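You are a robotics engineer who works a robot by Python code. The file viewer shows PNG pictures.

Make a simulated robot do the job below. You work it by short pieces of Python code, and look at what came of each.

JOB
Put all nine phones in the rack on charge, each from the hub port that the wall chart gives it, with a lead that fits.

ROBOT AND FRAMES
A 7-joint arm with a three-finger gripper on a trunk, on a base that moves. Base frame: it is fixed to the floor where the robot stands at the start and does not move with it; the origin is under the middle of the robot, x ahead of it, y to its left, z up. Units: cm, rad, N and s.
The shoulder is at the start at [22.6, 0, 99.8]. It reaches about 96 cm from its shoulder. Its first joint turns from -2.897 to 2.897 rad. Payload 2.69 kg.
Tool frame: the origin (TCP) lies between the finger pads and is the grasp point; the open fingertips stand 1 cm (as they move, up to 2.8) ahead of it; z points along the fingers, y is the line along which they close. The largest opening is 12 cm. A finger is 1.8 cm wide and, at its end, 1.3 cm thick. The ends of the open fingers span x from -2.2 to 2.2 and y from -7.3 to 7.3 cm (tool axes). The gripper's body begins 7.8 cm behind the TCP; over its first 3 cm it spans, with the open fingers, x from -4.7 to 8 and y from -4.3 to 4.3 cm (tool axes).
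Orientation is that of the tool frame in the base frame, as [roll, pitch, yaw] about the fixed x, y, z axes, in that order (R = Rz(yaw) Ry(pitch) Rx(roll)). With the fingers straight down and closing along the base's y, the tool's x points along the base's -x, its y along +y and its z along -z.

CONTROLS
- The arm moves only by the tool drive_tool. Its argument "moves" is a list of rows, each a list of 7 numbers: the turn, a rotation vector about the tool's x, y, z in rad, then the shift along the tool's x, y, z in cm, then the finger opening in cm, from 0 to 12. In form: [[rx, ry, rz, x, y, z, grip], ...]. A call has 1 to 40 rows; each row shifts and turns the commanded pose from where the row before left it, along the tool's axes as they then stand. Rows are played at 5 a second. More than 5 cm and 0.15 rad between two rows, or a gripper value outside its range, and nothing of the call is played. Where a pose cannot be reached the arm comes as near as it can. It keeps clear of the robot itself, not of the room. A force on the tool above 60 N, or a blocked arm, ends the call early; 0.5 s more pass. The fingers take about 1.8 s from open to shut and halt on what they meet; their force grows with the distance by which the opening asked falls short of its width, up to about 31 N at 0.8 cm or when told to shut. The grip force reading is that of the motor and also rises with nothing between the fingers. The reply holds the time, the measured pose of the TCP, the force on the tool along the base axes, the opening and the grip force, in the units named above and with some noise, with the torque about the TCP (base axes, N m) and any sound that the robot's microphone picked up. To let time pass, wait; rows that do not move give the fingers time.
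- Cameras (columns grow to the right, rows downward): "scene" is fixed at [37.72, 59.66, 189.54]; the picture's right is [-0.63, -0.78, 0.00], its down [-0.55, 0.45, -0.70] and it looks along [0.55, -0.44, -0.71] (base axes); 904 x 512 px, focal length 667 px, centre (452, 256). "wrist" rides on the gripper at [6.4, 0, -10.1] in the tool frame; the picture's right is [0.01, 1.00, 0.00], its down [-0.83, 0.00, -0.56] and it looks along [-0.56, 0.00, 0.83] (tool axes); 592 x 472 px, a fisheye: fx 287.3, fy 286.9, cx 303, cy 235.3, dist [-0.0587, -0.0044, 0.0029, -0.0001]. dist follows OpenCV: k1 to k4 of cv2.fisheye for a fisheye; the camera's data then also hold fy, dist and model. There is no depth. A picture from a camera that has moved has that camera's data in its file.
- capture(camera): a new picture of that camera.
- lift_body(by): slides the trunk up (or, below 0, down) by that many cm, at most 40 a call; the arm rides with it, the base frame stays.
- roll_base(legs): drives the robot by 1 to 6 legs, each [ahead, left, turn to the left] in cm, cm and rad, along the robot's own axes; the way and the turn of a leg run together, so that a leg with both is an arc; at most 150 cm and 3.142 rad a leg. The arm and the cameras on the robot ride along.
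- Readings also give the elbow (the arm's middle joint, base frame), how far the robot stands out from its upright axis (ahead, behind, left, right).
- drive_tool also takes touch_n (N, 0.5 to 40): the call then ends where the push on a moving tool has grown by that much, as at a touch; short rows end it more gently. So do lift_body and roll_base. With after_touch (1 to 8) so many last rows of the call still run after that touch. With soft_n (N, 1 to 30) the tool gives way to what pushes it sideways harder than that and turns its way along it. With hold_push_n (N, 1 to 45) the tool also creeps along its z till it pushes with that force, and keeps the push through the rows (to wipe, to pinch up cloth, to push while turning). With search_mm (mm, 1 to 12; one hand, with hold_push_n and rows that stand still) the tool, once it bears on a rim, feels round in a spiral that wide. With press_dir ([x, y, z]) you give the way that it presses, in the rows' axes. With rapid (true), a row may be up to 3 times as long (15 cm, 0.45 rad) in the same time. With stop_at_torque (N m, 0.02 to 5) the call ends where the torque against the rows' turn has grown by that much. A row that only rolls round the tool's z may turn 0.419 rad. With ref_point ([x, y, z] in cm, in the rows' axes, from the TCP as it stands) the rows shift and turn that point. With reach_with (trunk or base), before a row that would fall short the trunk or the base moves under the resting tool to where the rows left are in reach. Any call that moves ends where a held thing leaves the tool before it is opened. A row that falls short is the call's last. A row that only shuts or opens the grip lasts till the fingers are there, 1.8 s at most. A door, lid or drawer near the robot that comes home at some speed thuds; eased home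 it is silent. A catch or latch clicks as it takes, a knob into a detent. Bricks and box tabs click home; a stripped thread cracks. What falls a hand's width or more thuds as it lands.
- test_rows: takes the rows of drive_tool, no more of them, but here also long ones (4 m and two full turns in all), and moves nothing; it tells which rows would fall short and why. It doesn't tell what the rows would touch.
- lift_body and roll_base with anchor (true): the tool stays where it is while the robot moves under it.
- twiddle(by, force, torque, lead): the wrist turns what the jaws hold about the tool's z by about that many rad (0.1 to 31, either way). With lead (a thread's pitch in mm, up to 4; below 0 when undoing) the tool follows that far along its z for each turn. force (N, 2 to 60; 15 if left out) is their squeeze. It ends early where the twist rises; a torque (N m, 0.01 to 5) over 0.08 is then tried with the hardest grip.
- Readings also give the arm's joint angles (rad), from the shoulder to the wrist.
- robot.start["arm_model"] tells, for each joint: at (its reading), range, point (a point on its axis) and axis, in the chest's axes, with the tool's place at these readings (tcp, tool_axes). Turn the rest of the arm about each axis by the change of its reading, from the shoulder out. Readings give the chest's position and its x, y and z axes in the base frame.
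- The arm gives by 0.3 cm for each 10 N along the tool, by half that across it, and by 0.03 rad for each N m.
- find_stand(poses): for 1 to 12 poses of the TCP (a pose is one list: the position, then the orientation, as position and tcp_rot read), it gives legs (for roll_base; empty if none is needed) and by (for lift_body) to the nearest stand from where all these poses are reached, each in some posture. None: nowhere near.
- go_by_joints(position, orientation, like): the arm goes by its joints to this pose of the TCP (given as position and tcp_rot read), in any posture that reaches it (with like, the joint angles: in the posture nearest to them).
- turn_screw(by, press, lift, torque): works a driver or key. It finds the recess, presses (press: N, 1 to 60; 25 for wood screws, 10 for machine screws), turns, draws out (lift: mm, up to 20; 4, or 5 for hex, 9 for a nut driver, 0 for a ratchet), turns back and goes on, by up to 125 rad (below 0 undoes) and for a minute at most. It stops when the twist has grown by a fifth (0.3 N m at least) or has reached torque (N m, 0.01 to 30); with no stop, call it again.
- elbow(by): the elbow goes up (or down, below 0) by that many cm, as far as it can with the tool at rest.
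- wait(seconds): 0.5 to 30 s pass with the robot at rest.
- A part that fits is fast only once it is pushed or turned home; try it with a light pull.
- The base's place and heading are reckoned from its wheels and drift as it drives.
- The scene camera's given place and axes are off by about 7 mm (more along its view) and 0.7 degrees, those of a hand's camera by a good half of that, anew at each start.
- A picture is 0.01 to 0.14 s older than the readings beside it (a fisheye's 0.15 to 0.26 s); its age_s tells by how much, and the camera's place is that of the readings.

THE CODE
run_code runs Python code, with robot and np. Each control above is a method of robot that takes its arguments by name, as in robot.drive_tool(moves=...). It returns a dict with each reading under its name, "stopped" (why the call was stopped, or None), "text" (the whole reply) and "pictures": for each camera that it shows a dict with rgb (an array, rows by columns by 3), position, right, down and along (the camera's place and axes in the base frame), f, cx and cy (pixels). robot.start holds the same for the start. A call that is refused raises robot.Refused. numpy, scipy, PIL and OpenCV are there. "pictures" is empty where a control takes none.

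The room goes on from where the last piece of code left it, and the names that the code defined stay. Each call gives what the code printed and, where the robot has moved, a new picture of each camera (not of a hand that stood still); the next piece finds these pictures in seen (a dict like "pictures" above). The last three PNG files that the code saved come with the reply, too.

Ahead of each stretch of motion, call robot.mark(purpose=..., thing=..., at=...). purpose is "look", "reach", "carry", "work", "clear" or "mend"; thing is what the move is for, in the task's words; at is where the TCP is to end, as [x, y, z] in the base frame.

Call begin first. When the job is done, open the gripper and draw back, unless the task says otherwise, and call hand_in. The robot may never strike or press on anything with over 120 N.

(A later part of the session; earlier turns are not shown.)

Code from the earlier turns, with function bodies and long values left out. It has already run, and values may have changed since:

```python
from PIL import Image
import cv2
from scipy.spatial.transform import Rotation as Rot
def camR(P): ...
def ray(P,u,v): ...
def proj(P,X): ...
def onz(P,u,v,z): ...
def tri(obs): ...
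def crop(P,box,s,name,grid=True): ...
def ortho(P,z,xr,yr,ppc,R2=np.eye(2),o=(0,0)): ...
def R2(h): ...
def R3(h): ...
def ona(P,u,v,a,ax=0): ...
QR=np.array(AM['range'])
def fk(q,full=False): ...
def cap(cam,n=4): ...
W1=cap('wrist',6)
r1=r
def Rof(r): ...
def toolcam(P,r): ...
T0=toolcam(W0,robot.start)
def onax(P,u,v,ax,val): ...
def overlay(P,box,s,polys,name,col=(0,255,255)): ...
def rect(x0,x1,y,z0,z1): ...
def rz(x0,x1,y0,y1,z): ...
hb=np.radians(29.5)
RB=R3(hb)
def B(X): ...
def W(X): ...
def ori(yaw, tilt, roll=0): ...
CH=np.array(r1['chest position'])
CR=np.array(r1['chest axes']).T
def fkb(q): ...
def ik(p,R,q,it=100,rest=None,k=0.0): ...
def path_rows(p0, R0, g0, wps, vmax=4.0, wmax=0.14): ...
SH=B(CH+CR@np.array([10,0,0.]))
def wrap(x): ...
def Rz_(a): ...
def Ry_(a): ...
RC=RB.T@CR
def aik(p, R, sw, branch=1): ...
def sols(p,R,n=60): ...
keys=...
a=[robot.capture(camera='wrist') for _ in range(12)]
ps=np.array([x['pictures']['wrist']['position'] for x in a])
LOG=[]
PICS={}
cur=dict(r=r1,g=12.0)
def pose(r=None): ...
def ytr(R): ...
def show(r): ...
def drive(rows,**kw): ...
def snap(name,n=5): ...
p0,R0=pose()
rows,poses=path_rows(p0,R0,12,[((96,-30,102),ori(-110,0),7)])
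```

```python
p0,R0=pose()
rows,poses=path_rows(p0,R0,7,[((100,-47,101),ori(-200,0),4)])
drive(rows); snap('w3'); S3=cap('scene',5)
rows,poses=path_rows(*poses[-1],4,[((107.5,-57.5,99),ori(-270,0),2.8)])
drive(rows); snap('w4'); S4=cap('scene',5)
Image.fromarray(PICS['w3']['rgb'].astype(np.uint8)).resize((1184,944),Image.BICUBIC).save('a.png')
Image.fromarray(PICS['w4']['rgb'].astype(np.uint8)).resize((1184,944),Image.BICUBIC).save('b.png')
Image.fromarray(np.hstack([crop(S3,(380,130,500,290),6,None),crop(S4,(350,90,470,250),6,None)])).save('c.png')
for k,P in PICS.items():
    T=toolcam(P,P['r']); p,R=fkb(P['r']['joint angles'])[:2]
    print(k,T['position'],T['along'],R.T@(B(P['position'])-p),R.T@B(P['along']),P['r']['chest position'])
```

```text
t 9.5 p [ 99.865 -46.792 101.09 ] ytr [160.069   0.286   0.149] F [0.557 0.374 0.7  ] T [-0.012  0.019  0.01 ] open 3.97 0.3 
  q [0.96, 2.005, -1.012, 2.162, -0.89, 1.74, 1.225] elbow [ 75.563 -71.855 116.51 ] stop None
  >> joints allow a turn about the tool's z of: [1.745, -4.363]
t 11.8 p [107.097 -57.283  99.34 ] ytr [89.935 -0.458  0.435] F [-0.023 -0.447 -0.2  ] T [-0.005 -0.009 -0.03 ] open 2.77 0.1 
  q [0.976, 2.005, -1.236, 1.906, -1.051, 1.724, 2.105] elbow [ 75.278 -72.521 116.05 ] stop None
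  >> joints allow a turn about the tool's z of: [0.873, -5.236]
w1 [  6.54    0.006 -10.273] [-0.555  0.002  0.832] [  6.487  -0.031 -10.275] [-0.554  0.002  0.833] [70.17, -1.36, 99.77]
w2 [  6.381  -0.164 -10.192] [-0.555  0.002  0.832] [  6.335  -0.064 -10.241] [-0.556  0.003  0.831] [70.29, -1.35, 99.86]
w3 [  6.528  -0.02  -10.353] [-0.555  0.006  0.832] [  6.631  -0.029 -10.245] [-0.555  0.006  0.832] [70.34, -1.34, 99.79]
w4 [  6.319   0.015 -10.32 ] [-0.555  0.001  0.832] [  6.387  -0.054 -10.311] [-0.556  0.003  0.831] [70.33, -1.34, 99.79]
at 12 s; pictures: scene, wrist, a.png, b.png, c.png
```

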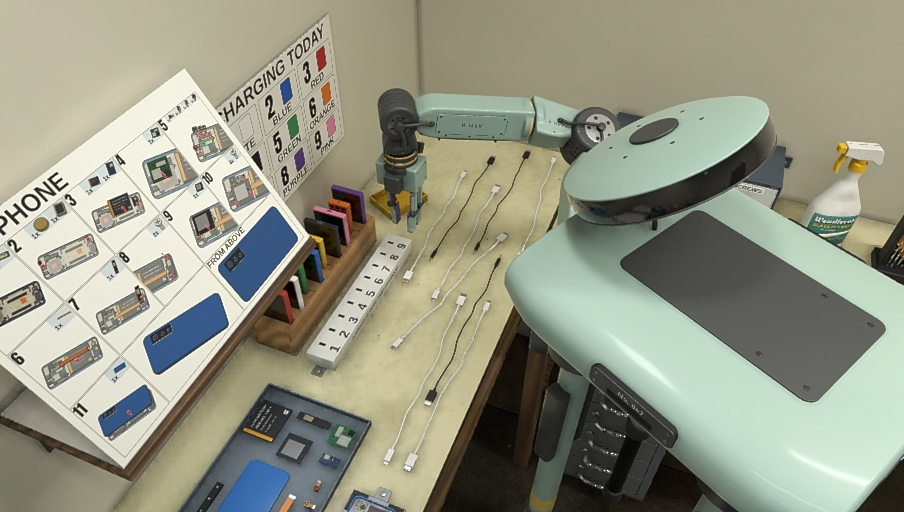

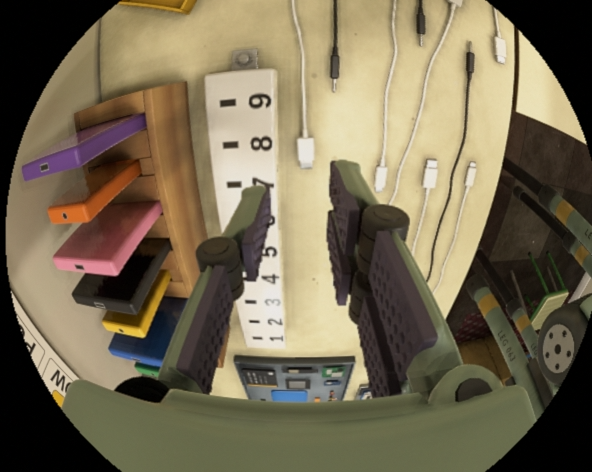

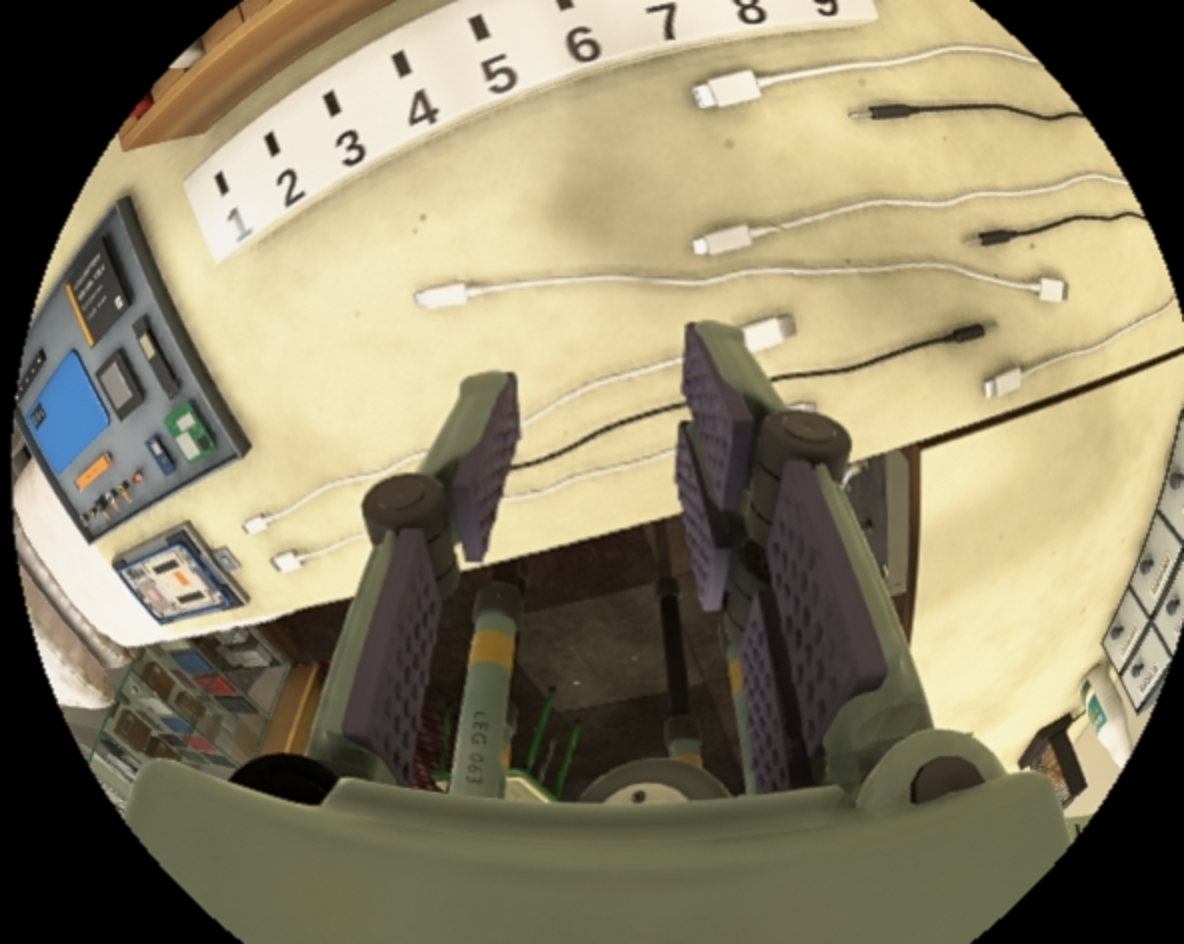

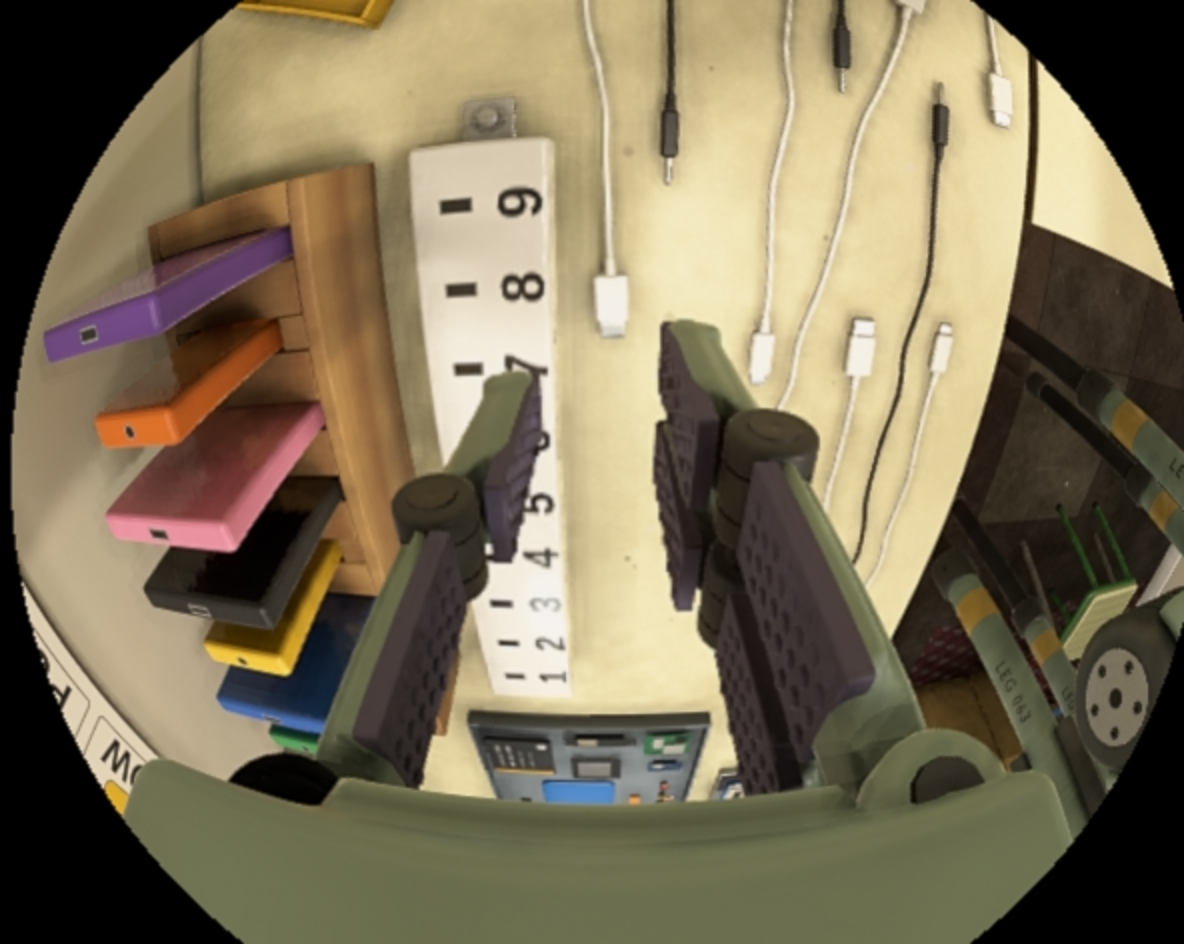

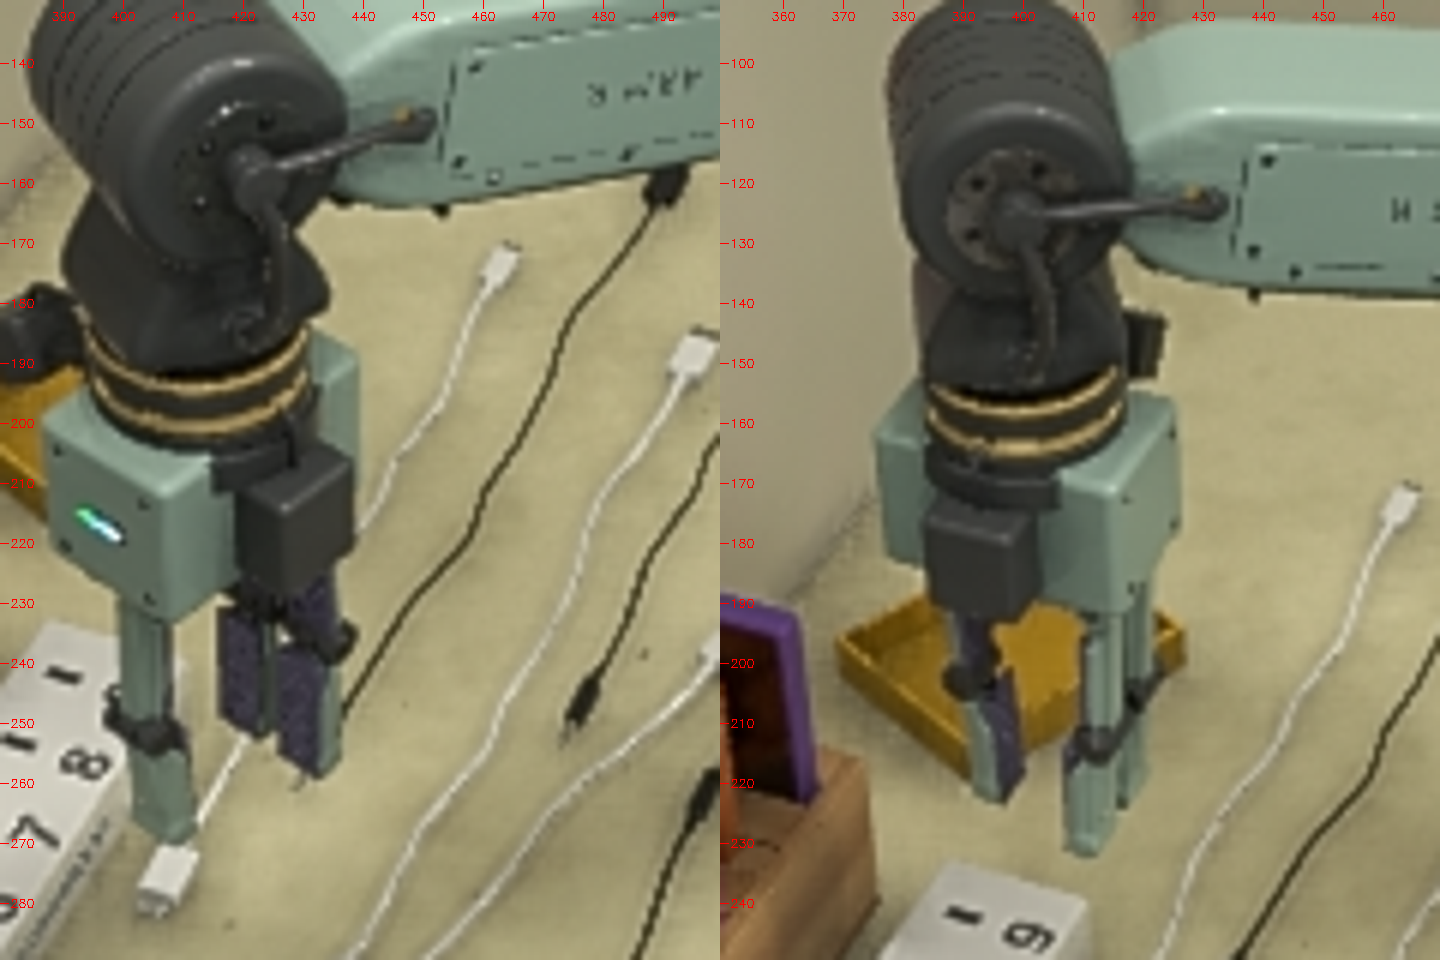

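```python
def blob(P,u,v,r=9,dark=True,ch=None):
    g=P['rgb'].mean(2) if ch is None else P['rgb'][...,ch]
    x0,y0=max(int(round(u))-r,0),max(int(round(v))-r,0); a=g[y0:y0+2*r+1,x0:x0+2*r+1].astype(float)
    if not dark: a=-a
    c=a[max(int(round(v))-y0-2,0):int(round(v))-y0+3,max(int(round(u))-x0-2,0):int(round(u))-x0+3]
    lo=c.min(); hi=np.percentile(a,70)
    from scipy import ndimage as ni
    lab,n=ni.label(a<(lo+hi)/2)
    iy,ix=np.unravel_index(np.argmin(c),c.shape); l=lab[max(int(round(v))-y0-2,0)+iy,max(int(round(u))-x0-2,0)+ix]
    m=ni.binary_dilation(lab==l,iterations=2); w=np.clip((hi-a)/(hi-lo)-0.12,0,0.75)*m
    Y,X=np.mgrid[:a.shape[0],:a.shape[1]]
    return np.array([x0+(w*X).sum()/w.sum(),y0+(w*Y).sum()/w.sum()])
obs={}
def add(name,pic,uv): obs.setdefault(name,{})[pic]=np.array(uv,float)
init={'w1':{1:(257,313),2:(237.5,322),3:(217.5,330),4:(200,337),5:(187,337),},
 'w2':{1:(461.5,102.5),2:(467,136.5),3:(470.5,168),4:(472,197.5)},
 'w3':{1:(111,91),2:(135.5,71),3:(166,51),4:(200.5,31),5:(239.5,13)},
 'w4':{9:(227.5,102.5),8:(230.5,144.5),7:(234,184),3:(250.5,301.5),2:(254,321),1:(257,337.5)}}
crop(PICS['w1'],(130,270,300,370),7,'a.png')
for pic in ('w2','w3','w4'):
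    for k,(u,v) in init[pic].items():
        b=blob(PICS[pic],u,v,11 if pic!='w4' or k>4 else 8); add('hub%d'%k,pic,b); print(pic,k,b)
for k in (1,2,3,4): print(k,tri([(PICS[p],*uv) for p,uv in obs['hub%d'%k].items()]))
Image.fromarray(np.hstack([crop(PICS['w4'],(235,170,295,290),9,None),crop(PICS['w4'],(315,150,375,270),9,None)])).save('b.png')
crop(PICS['w4'],(10,140,190,390),6,'c.png')
```

```text
w2 1 [461.57  102.615]
w2 2 [466.965 136.343]
w2 3 [470.303 168.08 ]
w2 4 [471.909 197.206]
w3 1 [110.394  91.222]
w3 2 [135.594  71.61 ]
w3 3 [165.552  51.376]
w3 4 [200.273  31.5  ]
w3 5 [239.154  13.379]
w4 9 [227.414 102.564]
w4 8 [230.199 144.523]
w4 7 [233.728 184.157]
w4 3 [250.075 301.414]
w4 2 [253.764 321.095]
w4 1 [256.97  337.638]
1 (array([113.722,  29.047,  85.84 ]), [array([ 2.719, -0.755]), array([1.234, 1.025]), array([ 0.795, -0.396])])
2 (array([115.574,  25.717,  85.864]), [array([ 2.758, -0.731]), array([1.263, 1.235]), array([ 0.907, -0.487])])
3 (array([117.44 ,  22.395,  85.86 ]), [array([ 2.754, -0.751]), array([1.368, 1.354]), array([ 1.078, -0.514])])
4 (array([119.265,  19.027,  85.797]), [array([ 2.16 , -0.739]), array([2.056, 1.982])])
at 12 s; pictures: a.png, b.png, c.png
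```

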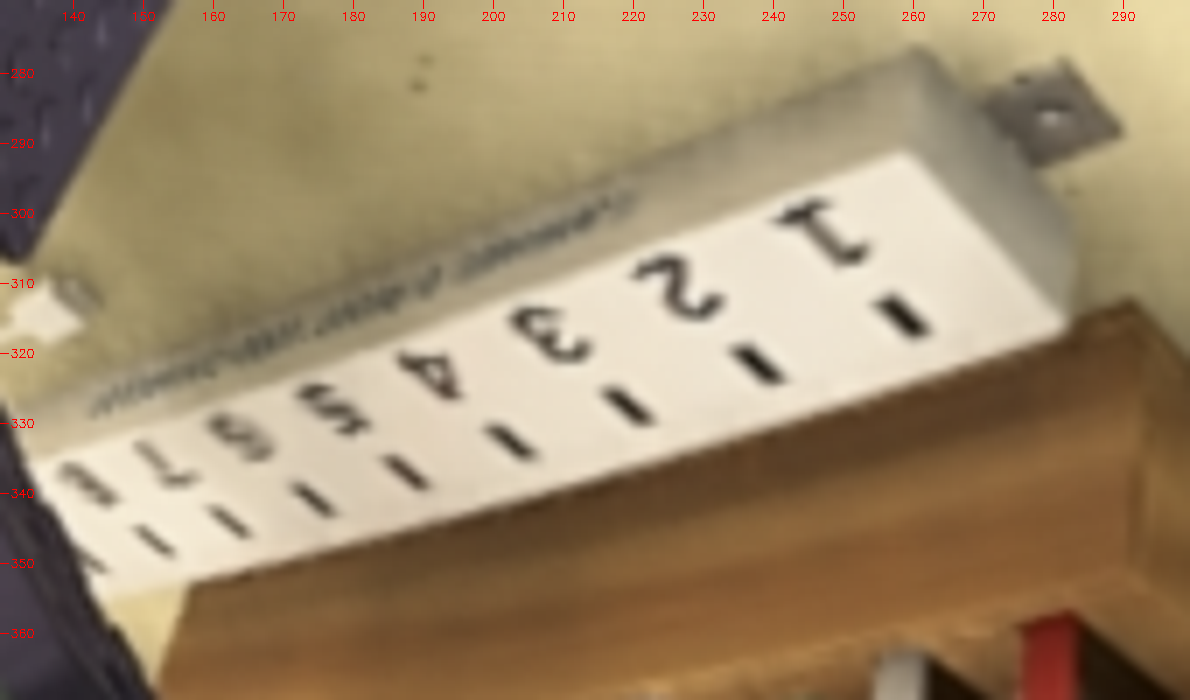

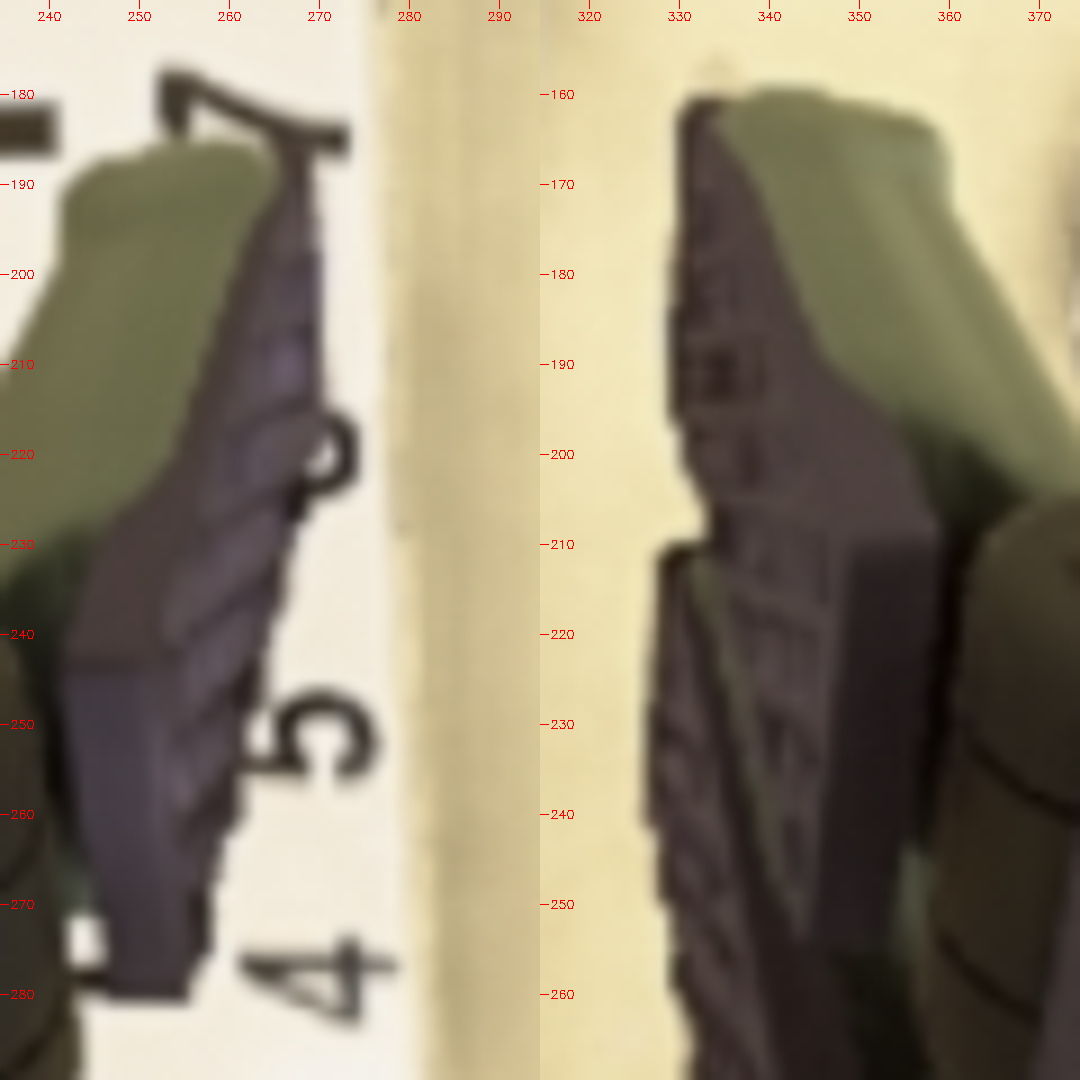

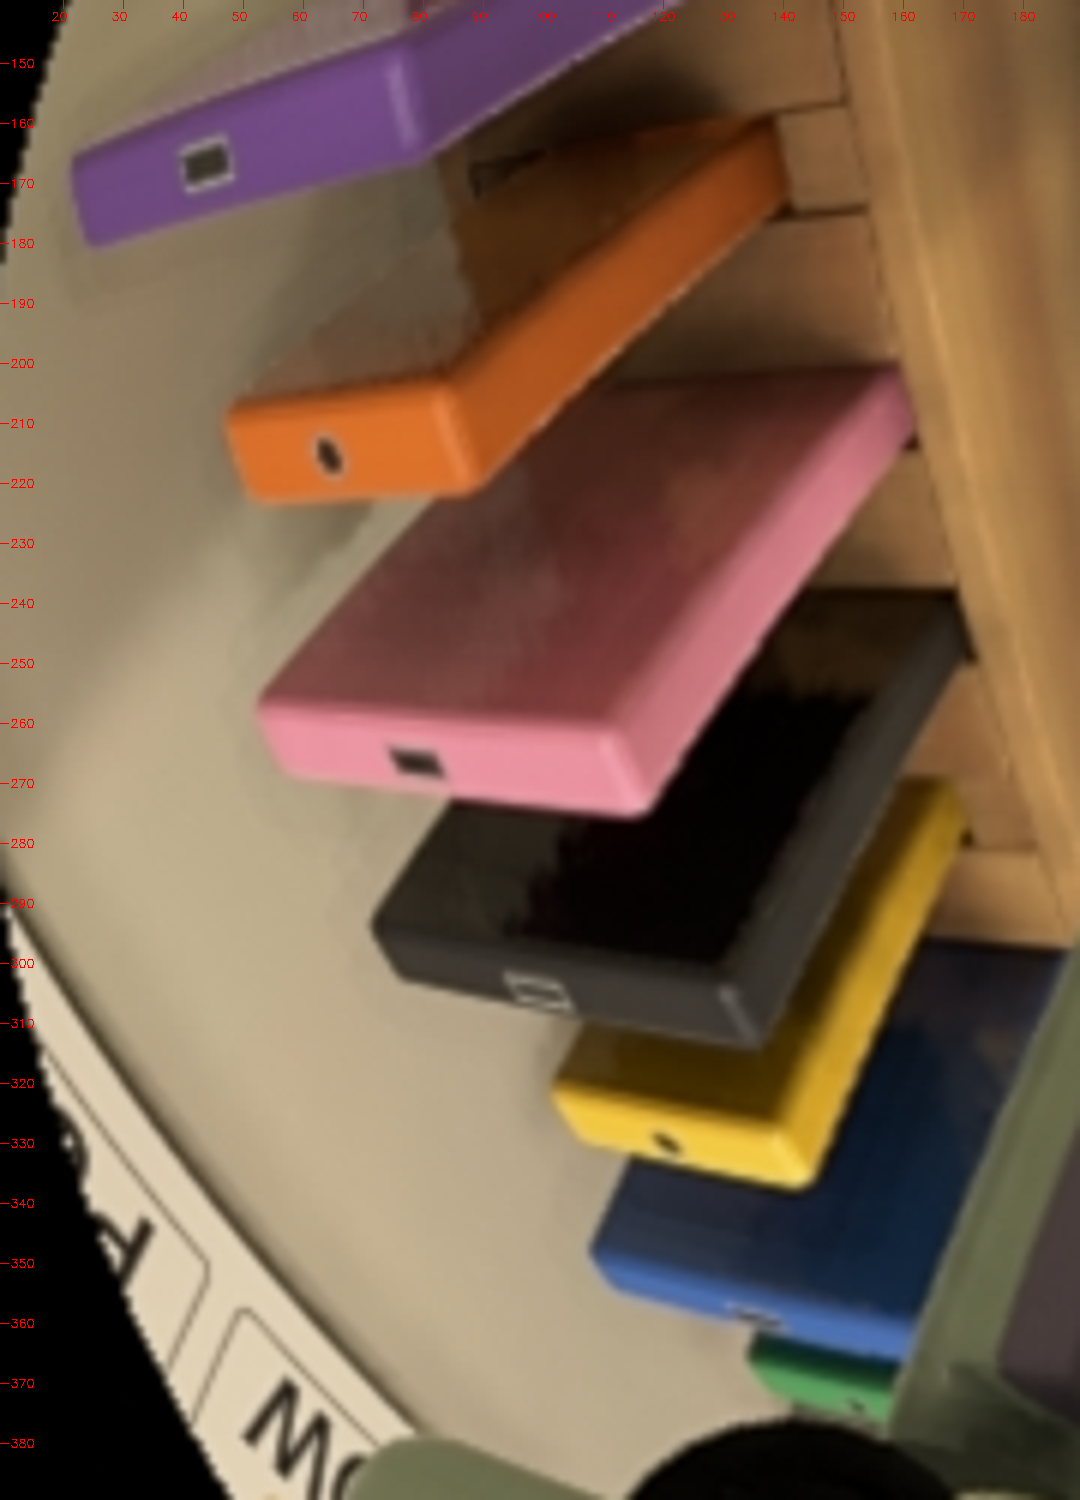

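```python
for k,(u,v) in {1:(258,314.5),2:(237.5,321.5),3:(219,327.5),4:(202,332.5),5:(187.5,337),6:(174,341),7:(162,344),8:(151.5,347)}.items():
    add('hub%d'%k,'w1',blob(PICS['w1'],u,v,7))
# predict further marks from one view and show them in the others
def patch(P,uv,r=20,s=6,marks=()):
    u,v=int(round(uv[0])),int(round(uv[1])); box=(u-r,v-r,u+r,v+r); a=crop(P,box,s,None)
    for m in marks: cv2.circle(a,tuple(int(x) for x in (np.array(m)-box[:2]+0.5)*s),2,(0,255,255),1)
    return a
cands={'speck1':('w3',(211.5,108.5),82.4),'speck2':('w3',(364.5,71.5),82.4),'speck3':('w3',(360,27),82.4),'screwL':('w2',(433,66),82.8),'bar2':('w4',(334,66),82.8),'bar7':('w4',(470,64),82.8),'A7':('w2',(244,147),83)}
rowsim=[]
for n,(pic,uv,z) in cands.items():
    X=onz(PICS[pic],*uv,z); ims=[]
    for p in ('w1','w2','w3','w4'):
        q=proj(PICS[p],X); q=np.clip(q,0,600); ims.append(patch(PICS[p],q,18,6,[q])); print(n,p,q,end='; ')
    print(); rowsim.append(np.hstack(ims))
Image.fromarray(np.vstack(rowsim)).save('a.png')
Image.fromarray(np.hstack([crop(PICS['w2'],(170,155,240,315),8,None),crop(PICS['w2'],(360,155,430,315),8,None)])).save('b.png')
Image.fromarray(np.hstack([crop(PICS['w3'],(210,155,280,315),8,None),crop(PICS['w3'],(325,155,395,315),8,None)])).save('c.png')
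```

```text
speck1 w1 [193.151 284.316]; speck1 w2 [406.305 176.676]; speck1 w3 [211.505 108.543]; speck1 w4 [312.615 278.544]; 
speck2 w1 [132.975 303.488]; speck2 w2 [409.858 276.731]; speck2 w3 [364.53   71.536]; speck2 w4 [332.819 157.27 ]; 
speck3 w1 [147.452 321.097]; speck3 w2 [439.391 272.551]; speck3 w3 [360.035  27.029]; speck3 w4 [283.479 145.904]; 
screwL w1 [281.536 286.943]; screwL w2 [432.993  66.004]; screwL w3 [108.125 114.382]; screwL w4 [270.785 336.97 ]; 
bar2 w1 [112.204 315.966]; bar2 w2 [415.477 315.495]; bar2 w3 [444.429  56.532]; bar2 w4 [334.024  65.974]; 
bar7 w1 [ 62.578 271.483]; bar7 w2 [338.866 345.731]; bar7 w3 [482.508 168.635]; bar7 w4 [470.012  63.991]; 
A7 w1 [164.664 170.71 ]; A7 w2 [244.032 146.996]; A7 w3 [204.277 253.582]; A7 w4 [412.369 321.756];
at 12 s; pictures: a.png, b.png, c.png
```

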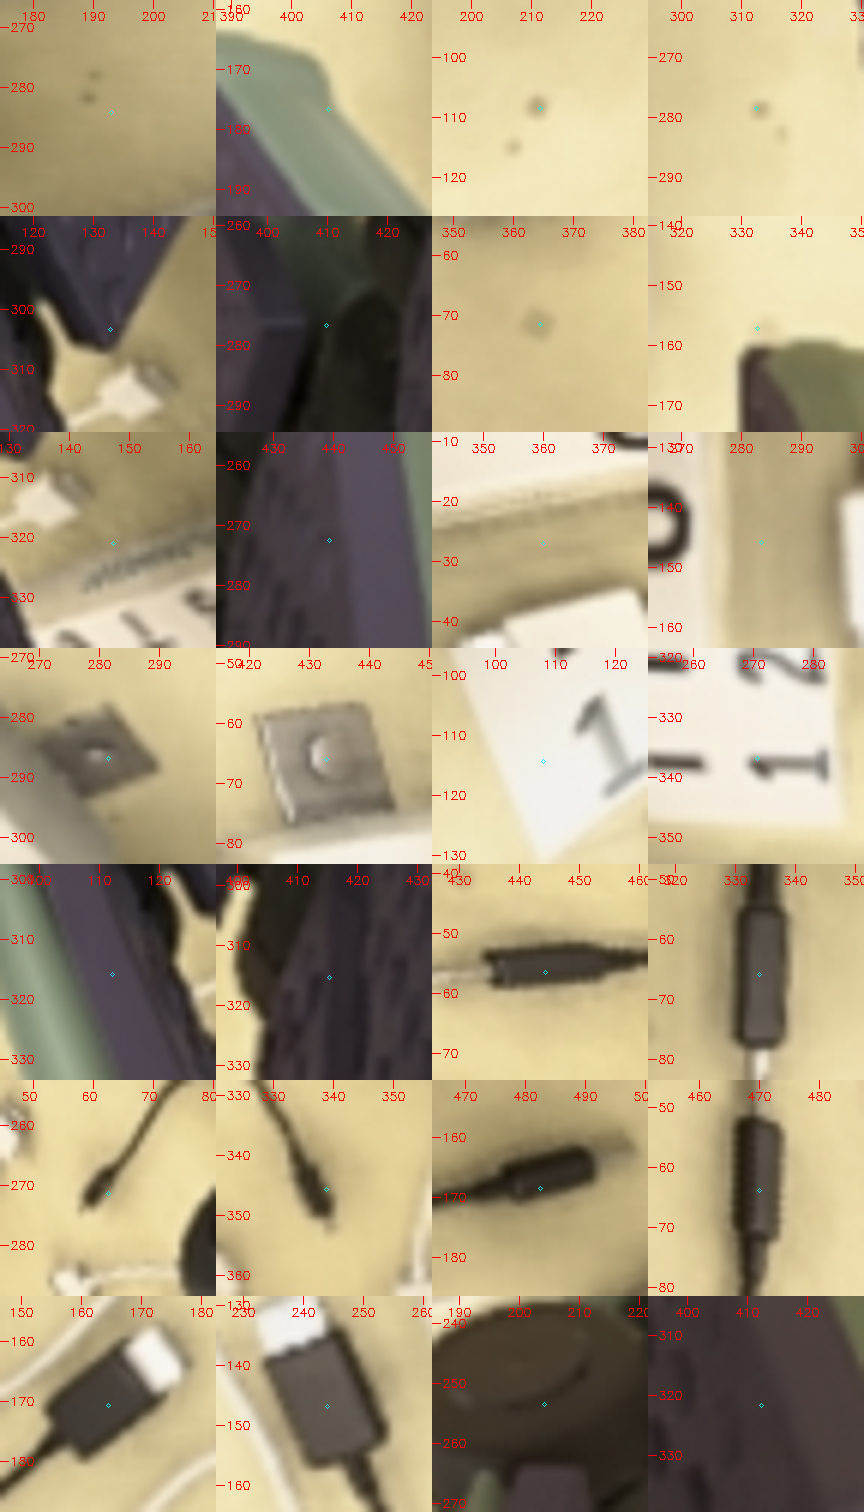

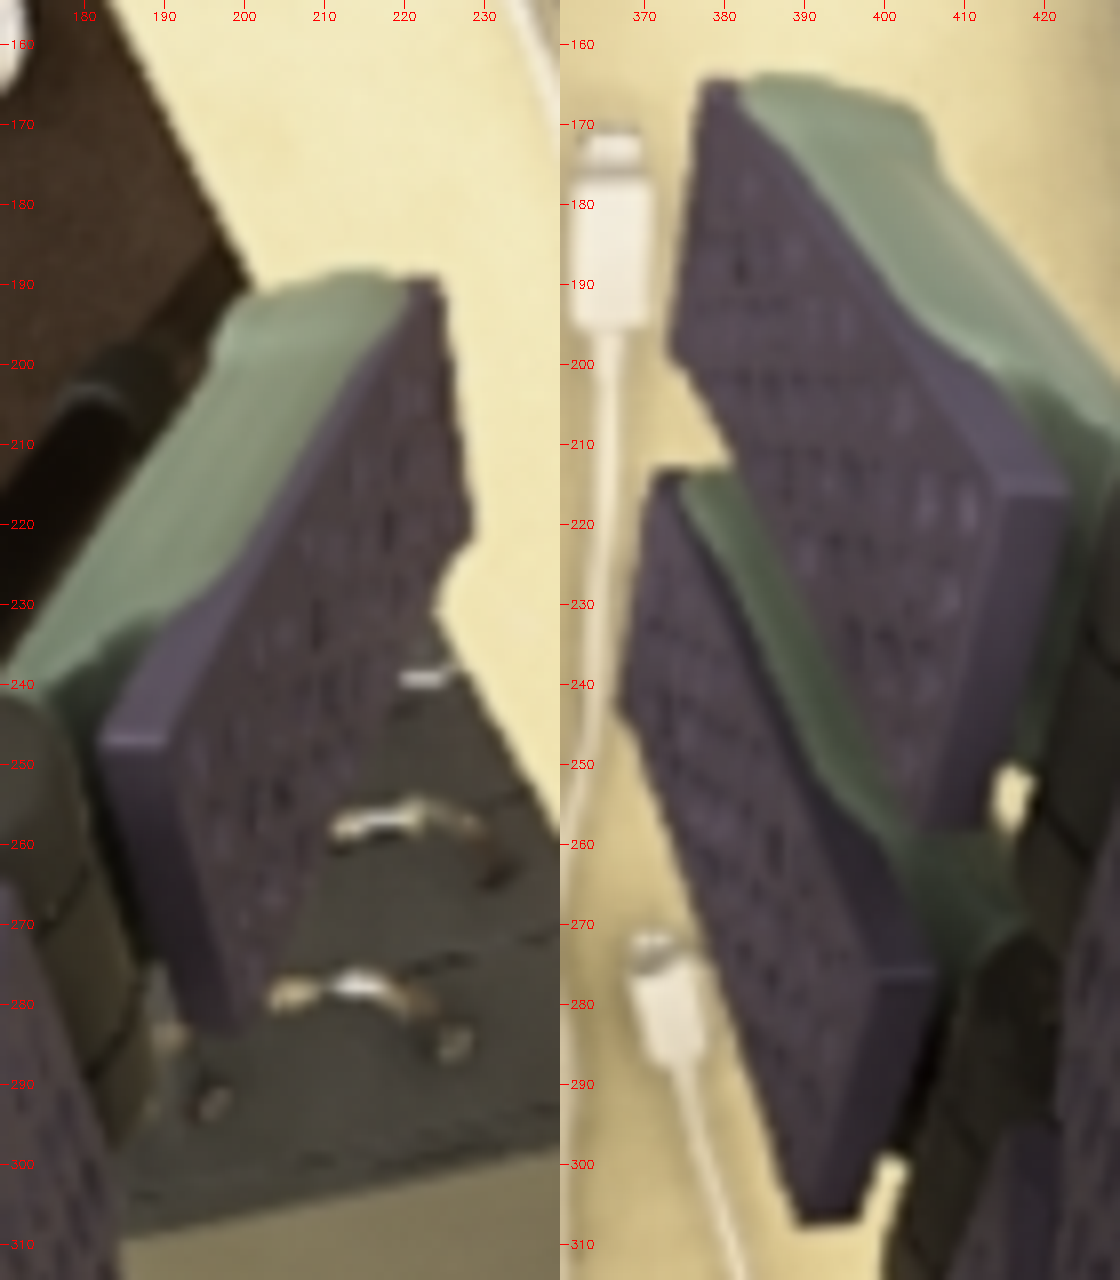

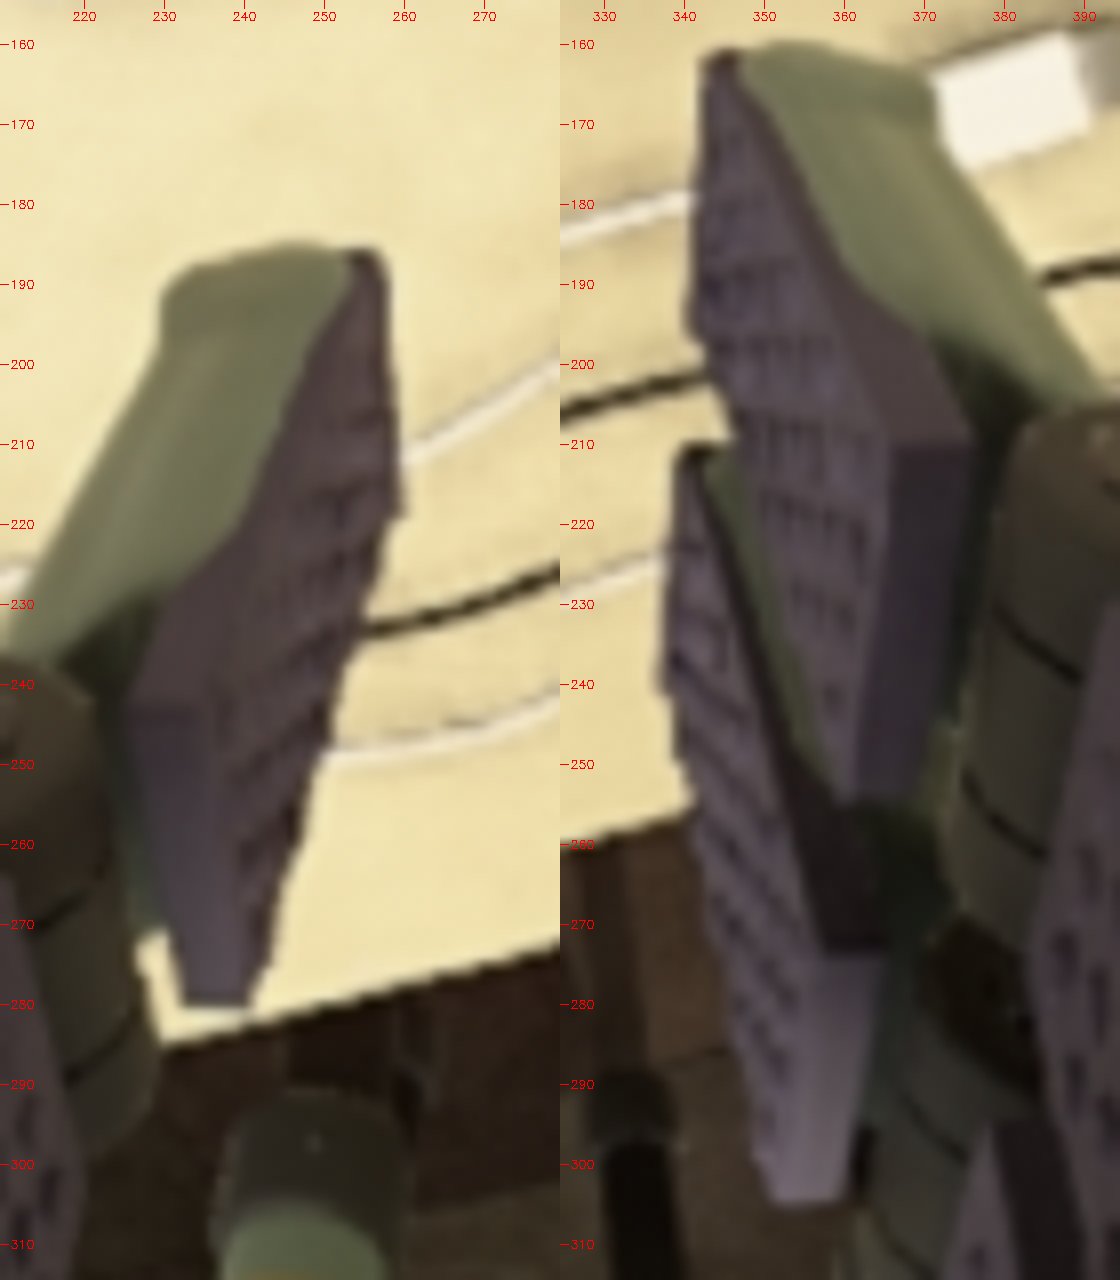

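```python
from scipy.optimize import least_squares
for n,d in {'speck1':{'w1':(189.3,281.7),'w3':(211.1,108.3),'w4':(313.2,278.8)},'speck1b':{'w1':(190.2,278),'w3':(207,115),'w4':(317,282.8)},'speck2':{'w3':(364.2,71.5),'w4':(334.2,157.3)},
  'tab1':{'w1':(281.5,278),'w2':(421,58)},'tab2':{'w1':(290.3,288.5),'w2':(439.5,56.3)},'bar2':{'w3':(444,55.3),'w4':(334.2,66.5)},'bar7':{'w1':(61,270.5),'w2':(337.3,346),'w3':(484,166.3),'w4':(469.7,62.3)},'A7':{'w1':(163.7,170.2),'w2':(243.7,145.8)}}.items():
    for p,uv in d.items(): add(n,p,uv)
FO={12.03:dict(Ltp=(166.3,205.8),Ltm=(174.3,238),Lrp=(114,272),Lrm=(134,306.5),Atp=(438.3,180.5),Atm=(430.8,216),Arp=(496,243),Arm=(479,284),Btp=(426,230.8),Btm=(418.3,260),Brp=(469,300),Brm=(453,331)),
 6.98:dict(Ltp=(224.5,189),Ltm=(229,221),Lrp=(190,247),Lrm=(200,283.5),Atp=(377.3,164.3),Atm=(372.8,199),Arp=(414.5,215.5),Btp=(371,213),Btm=(366.8,243),Brp=(398,276),Brm=(389.3,308)),
 3.97:dict(Ltp=(257.5,185.7),Ltm=(260,218.5),Lrp=(235.5,243),Lrm=(241,280.3),Atp=(342.3,160.6),Atm=(340.2,196),Arp=(365.7,210.5),Btp=(338.8,210),Btm=(337,240.5),Brp=(356,273.5),Brm=(351,304.5)),
 2.77:dict(Ltp=(269,185.7),Lrp=(252,243),Lrm=(255.5,280.7),Atp=(330,160.4),Arp=(348.5,210),Btp=(327.8,209.8),Btm=(326.2,240.5))}
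INTR={k:W1[k] for k in ('f','fy','cx','cy','dist','model')}
def ortho3(M):
    u,s,vt=np.linalg.svd(M); return u@vt
def mkcam(p,R): return dict(INTR,position=p,right=R[:,0],down=R[:,1],along=R[:,2])
Ts=[toolcam(P,P['r']) for P in PICS.values()]+[T0]
CREPp=np.mean([T['position'] for T in Ts],0); CREPR=ortho3(np.mean([camR(T) for T in Ts],0)); print(CREPp,CREPR)
def toolpose(P,mode):
    r=P['r']
    if mode=='tcp': return pose(r)
    if mode=='fk': return fkb(r['joint angles'])[:2]
    R=RB.T@ortho3(camR(P))@CREPR.T; return B(P['position'])-R@CREPp,R
def BA(mode,sp=0.05,sr=0.002,verbose=True):
    pics=sorted({p for d in obs.values() for p in d}); TP={p:toolpose(PICS[p],mode) for p in pics}
    names=[n for n in obs if not n.startswith('hub') and len(obs[n])>1]
    X0=[B(tri([(PICS[p],*uv) for p,uv in obs[n].items()])[0]) for n in names]
    gs=list(FO)
    x0=np.r_[np.zeros(6),113.3,-30.7,85.8,0,-3.8,0,[1,2.5,2.8,2.8],4.6,0,0.9,1.3,np.zeros(6*len(pics)),np.ravel(X0)]
    def unpack(x):
        Cp=CREPp+x[:3];CRr=Rot.from_rotvec(x[3:6]).as_matrix()@CREPR
        cams={};tps={}
        for i,p in enumerate(pics):
            d=x[20+6*i:26+6*i];tp=TP[p][0]+d[:3];tR=Rot.from_rotvec(d[3:]).as_matrix()@TP[p][1];tps[p]=(tp,tR)
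            cams[p]=mkcam(tp+tR@Cp,tR@CRr)
        X={n:x[20+6*len(pics)+3*i:23+6*len(pics)+3*i] for i,n in enumerate(names)}
        for k in range(1,10): X['hub%d'%k]=x[6:9]+(k-1)*x[9:12]
        return Cp,CRr,cams,X,tps
    def res(x,det=False):
        Cp,CRr,cams,X,_=unpack(x);out=[];fr=[]
        for n,d in obs.items():
            if n in X:
                for p,uv in d.items(): out+=list((proj(cams[p],X[n])-uv)/(0.15 if n.startswith('hub') else 0.5))
        tc=mkcam(Cp,CRr)
        for i,g in enumerate(gs):
            for k,uv in FO[g].items():
                xc={'L':0,'A':x[19],'B':-x[19]}[k[0]]+(x[18] if k[2]=='p' else -x[18])
                y=(g/2+x[17])*(-1 if k[0]=='L' else 1); z=x[12+i]-(x[16] if k[1]=='r' else 0)
                fr+=list((proj(tc,[xc,y,z])-uv)/0.7)
        pr=[*(x[:3]/0.4),*(x[3:6]/0.008),x[11]/0.003,(x[12]-1)/0.06,(x[14]-2.8)/0.06,x[17]/0.1,(x[18]-.9)/0.05,(x[19]-1.3)/0.05]
        pp=list(x[20:20+6*len(pics)]/np.tile([sp]*3+[sr]*3,len(pics)))
        if det: return out,fr,pr,pp
        return np.r_[out,fr,pr,pp]
    s=least_squares(res,x0,loss='soft_l1',f_scale=2); x=s.x
    if verbose:
        print(mode,[round(float(np.sum(np.square(v))),1) for v in res(x,True)],[len(v) for v in res(x,True)],'cam',CREPp+x[:3],x[3:6],'hub',x[6:12],'fing',x[12:20])
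        print(x[20:20+6*len(pics)].reshape(-1,6))
    return unpack(x),x
for m in ('cam','tcp','fk'): (Cp,CRr,cams,X,tps),xx=BA(m)
print({k:v for k,v in X.items() if not k.startswith('hub')})
```

```text
[  6.456  -0.05  -10.288] [[ 0.005 -0.832 -0.555]
 [ 1.     0.004  0.002]
 [ 0.    -0.555  0.832]]
cam [15.4, 262.7, 5.4, 23.0] [86, 82, 12, 24] cam [ 6.306  0.106 -9.562] [-0.003  0.001 -0.004] hub [113.062 -30.772  85.263   0.002  -3.79    0.001] fing [1.005 2.516 2.784 2.783 4.693 0.089 0.876 1.279]
[[ 0.015 -0.06   0.035 -0.003 -0.001  0.   ]
 [ 0.013  0.055  0.019 -0.001  0.     0.002]
 [-0.073  0.102 -0.019  0.002  0.002 -0.001]
 [ 0.033 -0.094 -0.036  0.001 -0.002 -0.   ]]
tcp [11.7, 261.2, 5.3, 11.2] [86, 82, 12, 24] cam [ 6.295  0.12  -9.556] [-0.002  0.001 -0.003] hub [113.119 -30.815  85.272  -0.004  -3.789   0.   ] fing [1.005 2.514 2.783 2.782 4.691 0.085 0.875 1.276]
[[ 0.028 -0.017  0.038 -0.003 -0.002  0.001]
 [-0.036  0.029 -0.023 -0.001  0.003  0.001]
 [-0.016 -0.005  0.006 -0.     0.001 -0.001]
 [ 0.023 -0.006 -0.019  0.003 -0.002 -0.002]]
fk [12.2, 260.5, 5.2, 8.6] [86, 82, 12, 24] cam [ 6.308  0.108 -9.569] [-0.003  0.001 -0.003] hub [113.056 -30.737  85.301  -0.002  -3.792  -0.   ] fing [1.002 2.516 2.786 2.786 4.695 0.091 0.876 1.279]
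[[-0.002 -0.01   0.022 -0.002 -0.    -0.   ]
 [-0.024  0.     0.018 -0.003  0.001  0.001]
 [ 0.012  0.018 -0.044 -0.     0.    -0.001]
 [ 0.013 -0.008  0.001  0.003 -0.001 -0.001]]
{'speck1': array([105.362, -39.007,  81.827]), 'speck1b': array([104.866, -38.299,  81.826]), 'speck2': array([103.651, -54.838,  81.729]), 'tab1': array([110.944, -25.696,  82.104]), 'tab2': array([113.428, -25.762,  81.924]), 'bar2': array([103.995, -64.086,  82.291]), 'bar7': array([ 89.792, -67.145,  82.254]), 'A7': array([ 89.868, -29.588,  82.342])}
at 12 s; pictures: none, as the robot has not moved
```

```python
tc=mkcam(Cp,CRr)
for i,g in enumerate(FO):
    print(g)
    for k,uv in FO[g].items():
        xc={'L':0,'A':xx[19],'B':-xx[19]}[k[0]]+(xx[18] if k[2]=='p' else -xx[18])
        print('  ',k,onax(tc,*uv,0,xc))
def bcam(name): return dict(cams[name],rgb=PICS[name]['rgb'])
def orthoB(P,z,ar,br,ppc):
    return ortho(P,z,ar,br,ppc)
Image.fromarray(np.vstack([ortho(bcam('w4'),82.6,(102,110),(-68,-50),60),ortho(bcam('w3'),82.6,(102,110),(-68,-50),60)])).save('a.png')
Image.fromarray(np.vstack([ortho(bcam('w4'),82.4,(84,110),(-78,-46),25),ortho(bcam('w3'),82.4,(84,110),(-66,-34),25)])).save('b.png')
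```

```text
12.03
   Ltp [ 0.876 -5.975  0.923]
   Ltm [-0.876 -5.977  0.919]
   Lrp [ 0.876 -6.186 -3.707]
   Lrm [-0.876 -6.105 -3.632]
   Atp [2.155 6.037 1.005]
   Atm [0.402 6.029 0.94 ]
   Arp [ 2.155  6.14  -3.712]
   Arm [ 0.402  6.227 -3.675]
   Btp [-0.402  5.973  0.935]
   Btm [-2.155  6.01   0.94 ]
   Brp [-0.402  6.153 -3.648]
   Brm [-2.155  6.168 -3.696]
6.98
   Ltp [ 0.876 -3.519  2.494]
   Ltm [-0.876 -3.498  2.467]
   Lrp [ 0.876 -3.661 -2.172]
   Lrm [-0.876 -3.699 -2.111]
   Atp [2.155 3.553 2.518]
   Atm [0.402 3.522 2.451]
   Arp [ 2.155  3.672 -2.18 ]
   Btp [-0.402  3.547  2.513]
   Btm [-2.155  3.544  2.435]
   Brp [-0.402  3.645 -2.145]
   Brm [-2.155  3.688 -2.145]
3.97
   Ltp [ 0.876 -1.962  2.794]
   Ltm [-0.876 -1.941  2.704]
   Lrp [ 0.876 -2.077 -1.904]
   Lrm [-0.876 -2.12  -1.838]
   Atp [2.155 1.966 2.815]
   Atm [0.402 1.964 2.688]
   Arp [ 2.155  2.098 -1.939]
   Btp [-0.402  1.959  2.762]
   Btm [-2.155  1.984  2.657]
   Brp [-0.402  2.083 -1.952]
   Brm [-2.155  2.124 -1.86 ]
2.77
   Ltp [ 0.876 -1.41   2.777]
   Lrp [ 0.876 -1.512 -1.895]
   Lrm [-0.876 -1.567 -1.837]
   Atp [2.155 1.4   2.79 ]
   Arp [ 2.155  1.556 -1.927]
   Btp [-0.402  1.415  2.767]
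   Btm [-2.155  1.418  2.653]
at 12 s; pictures: a.png, b.png
```

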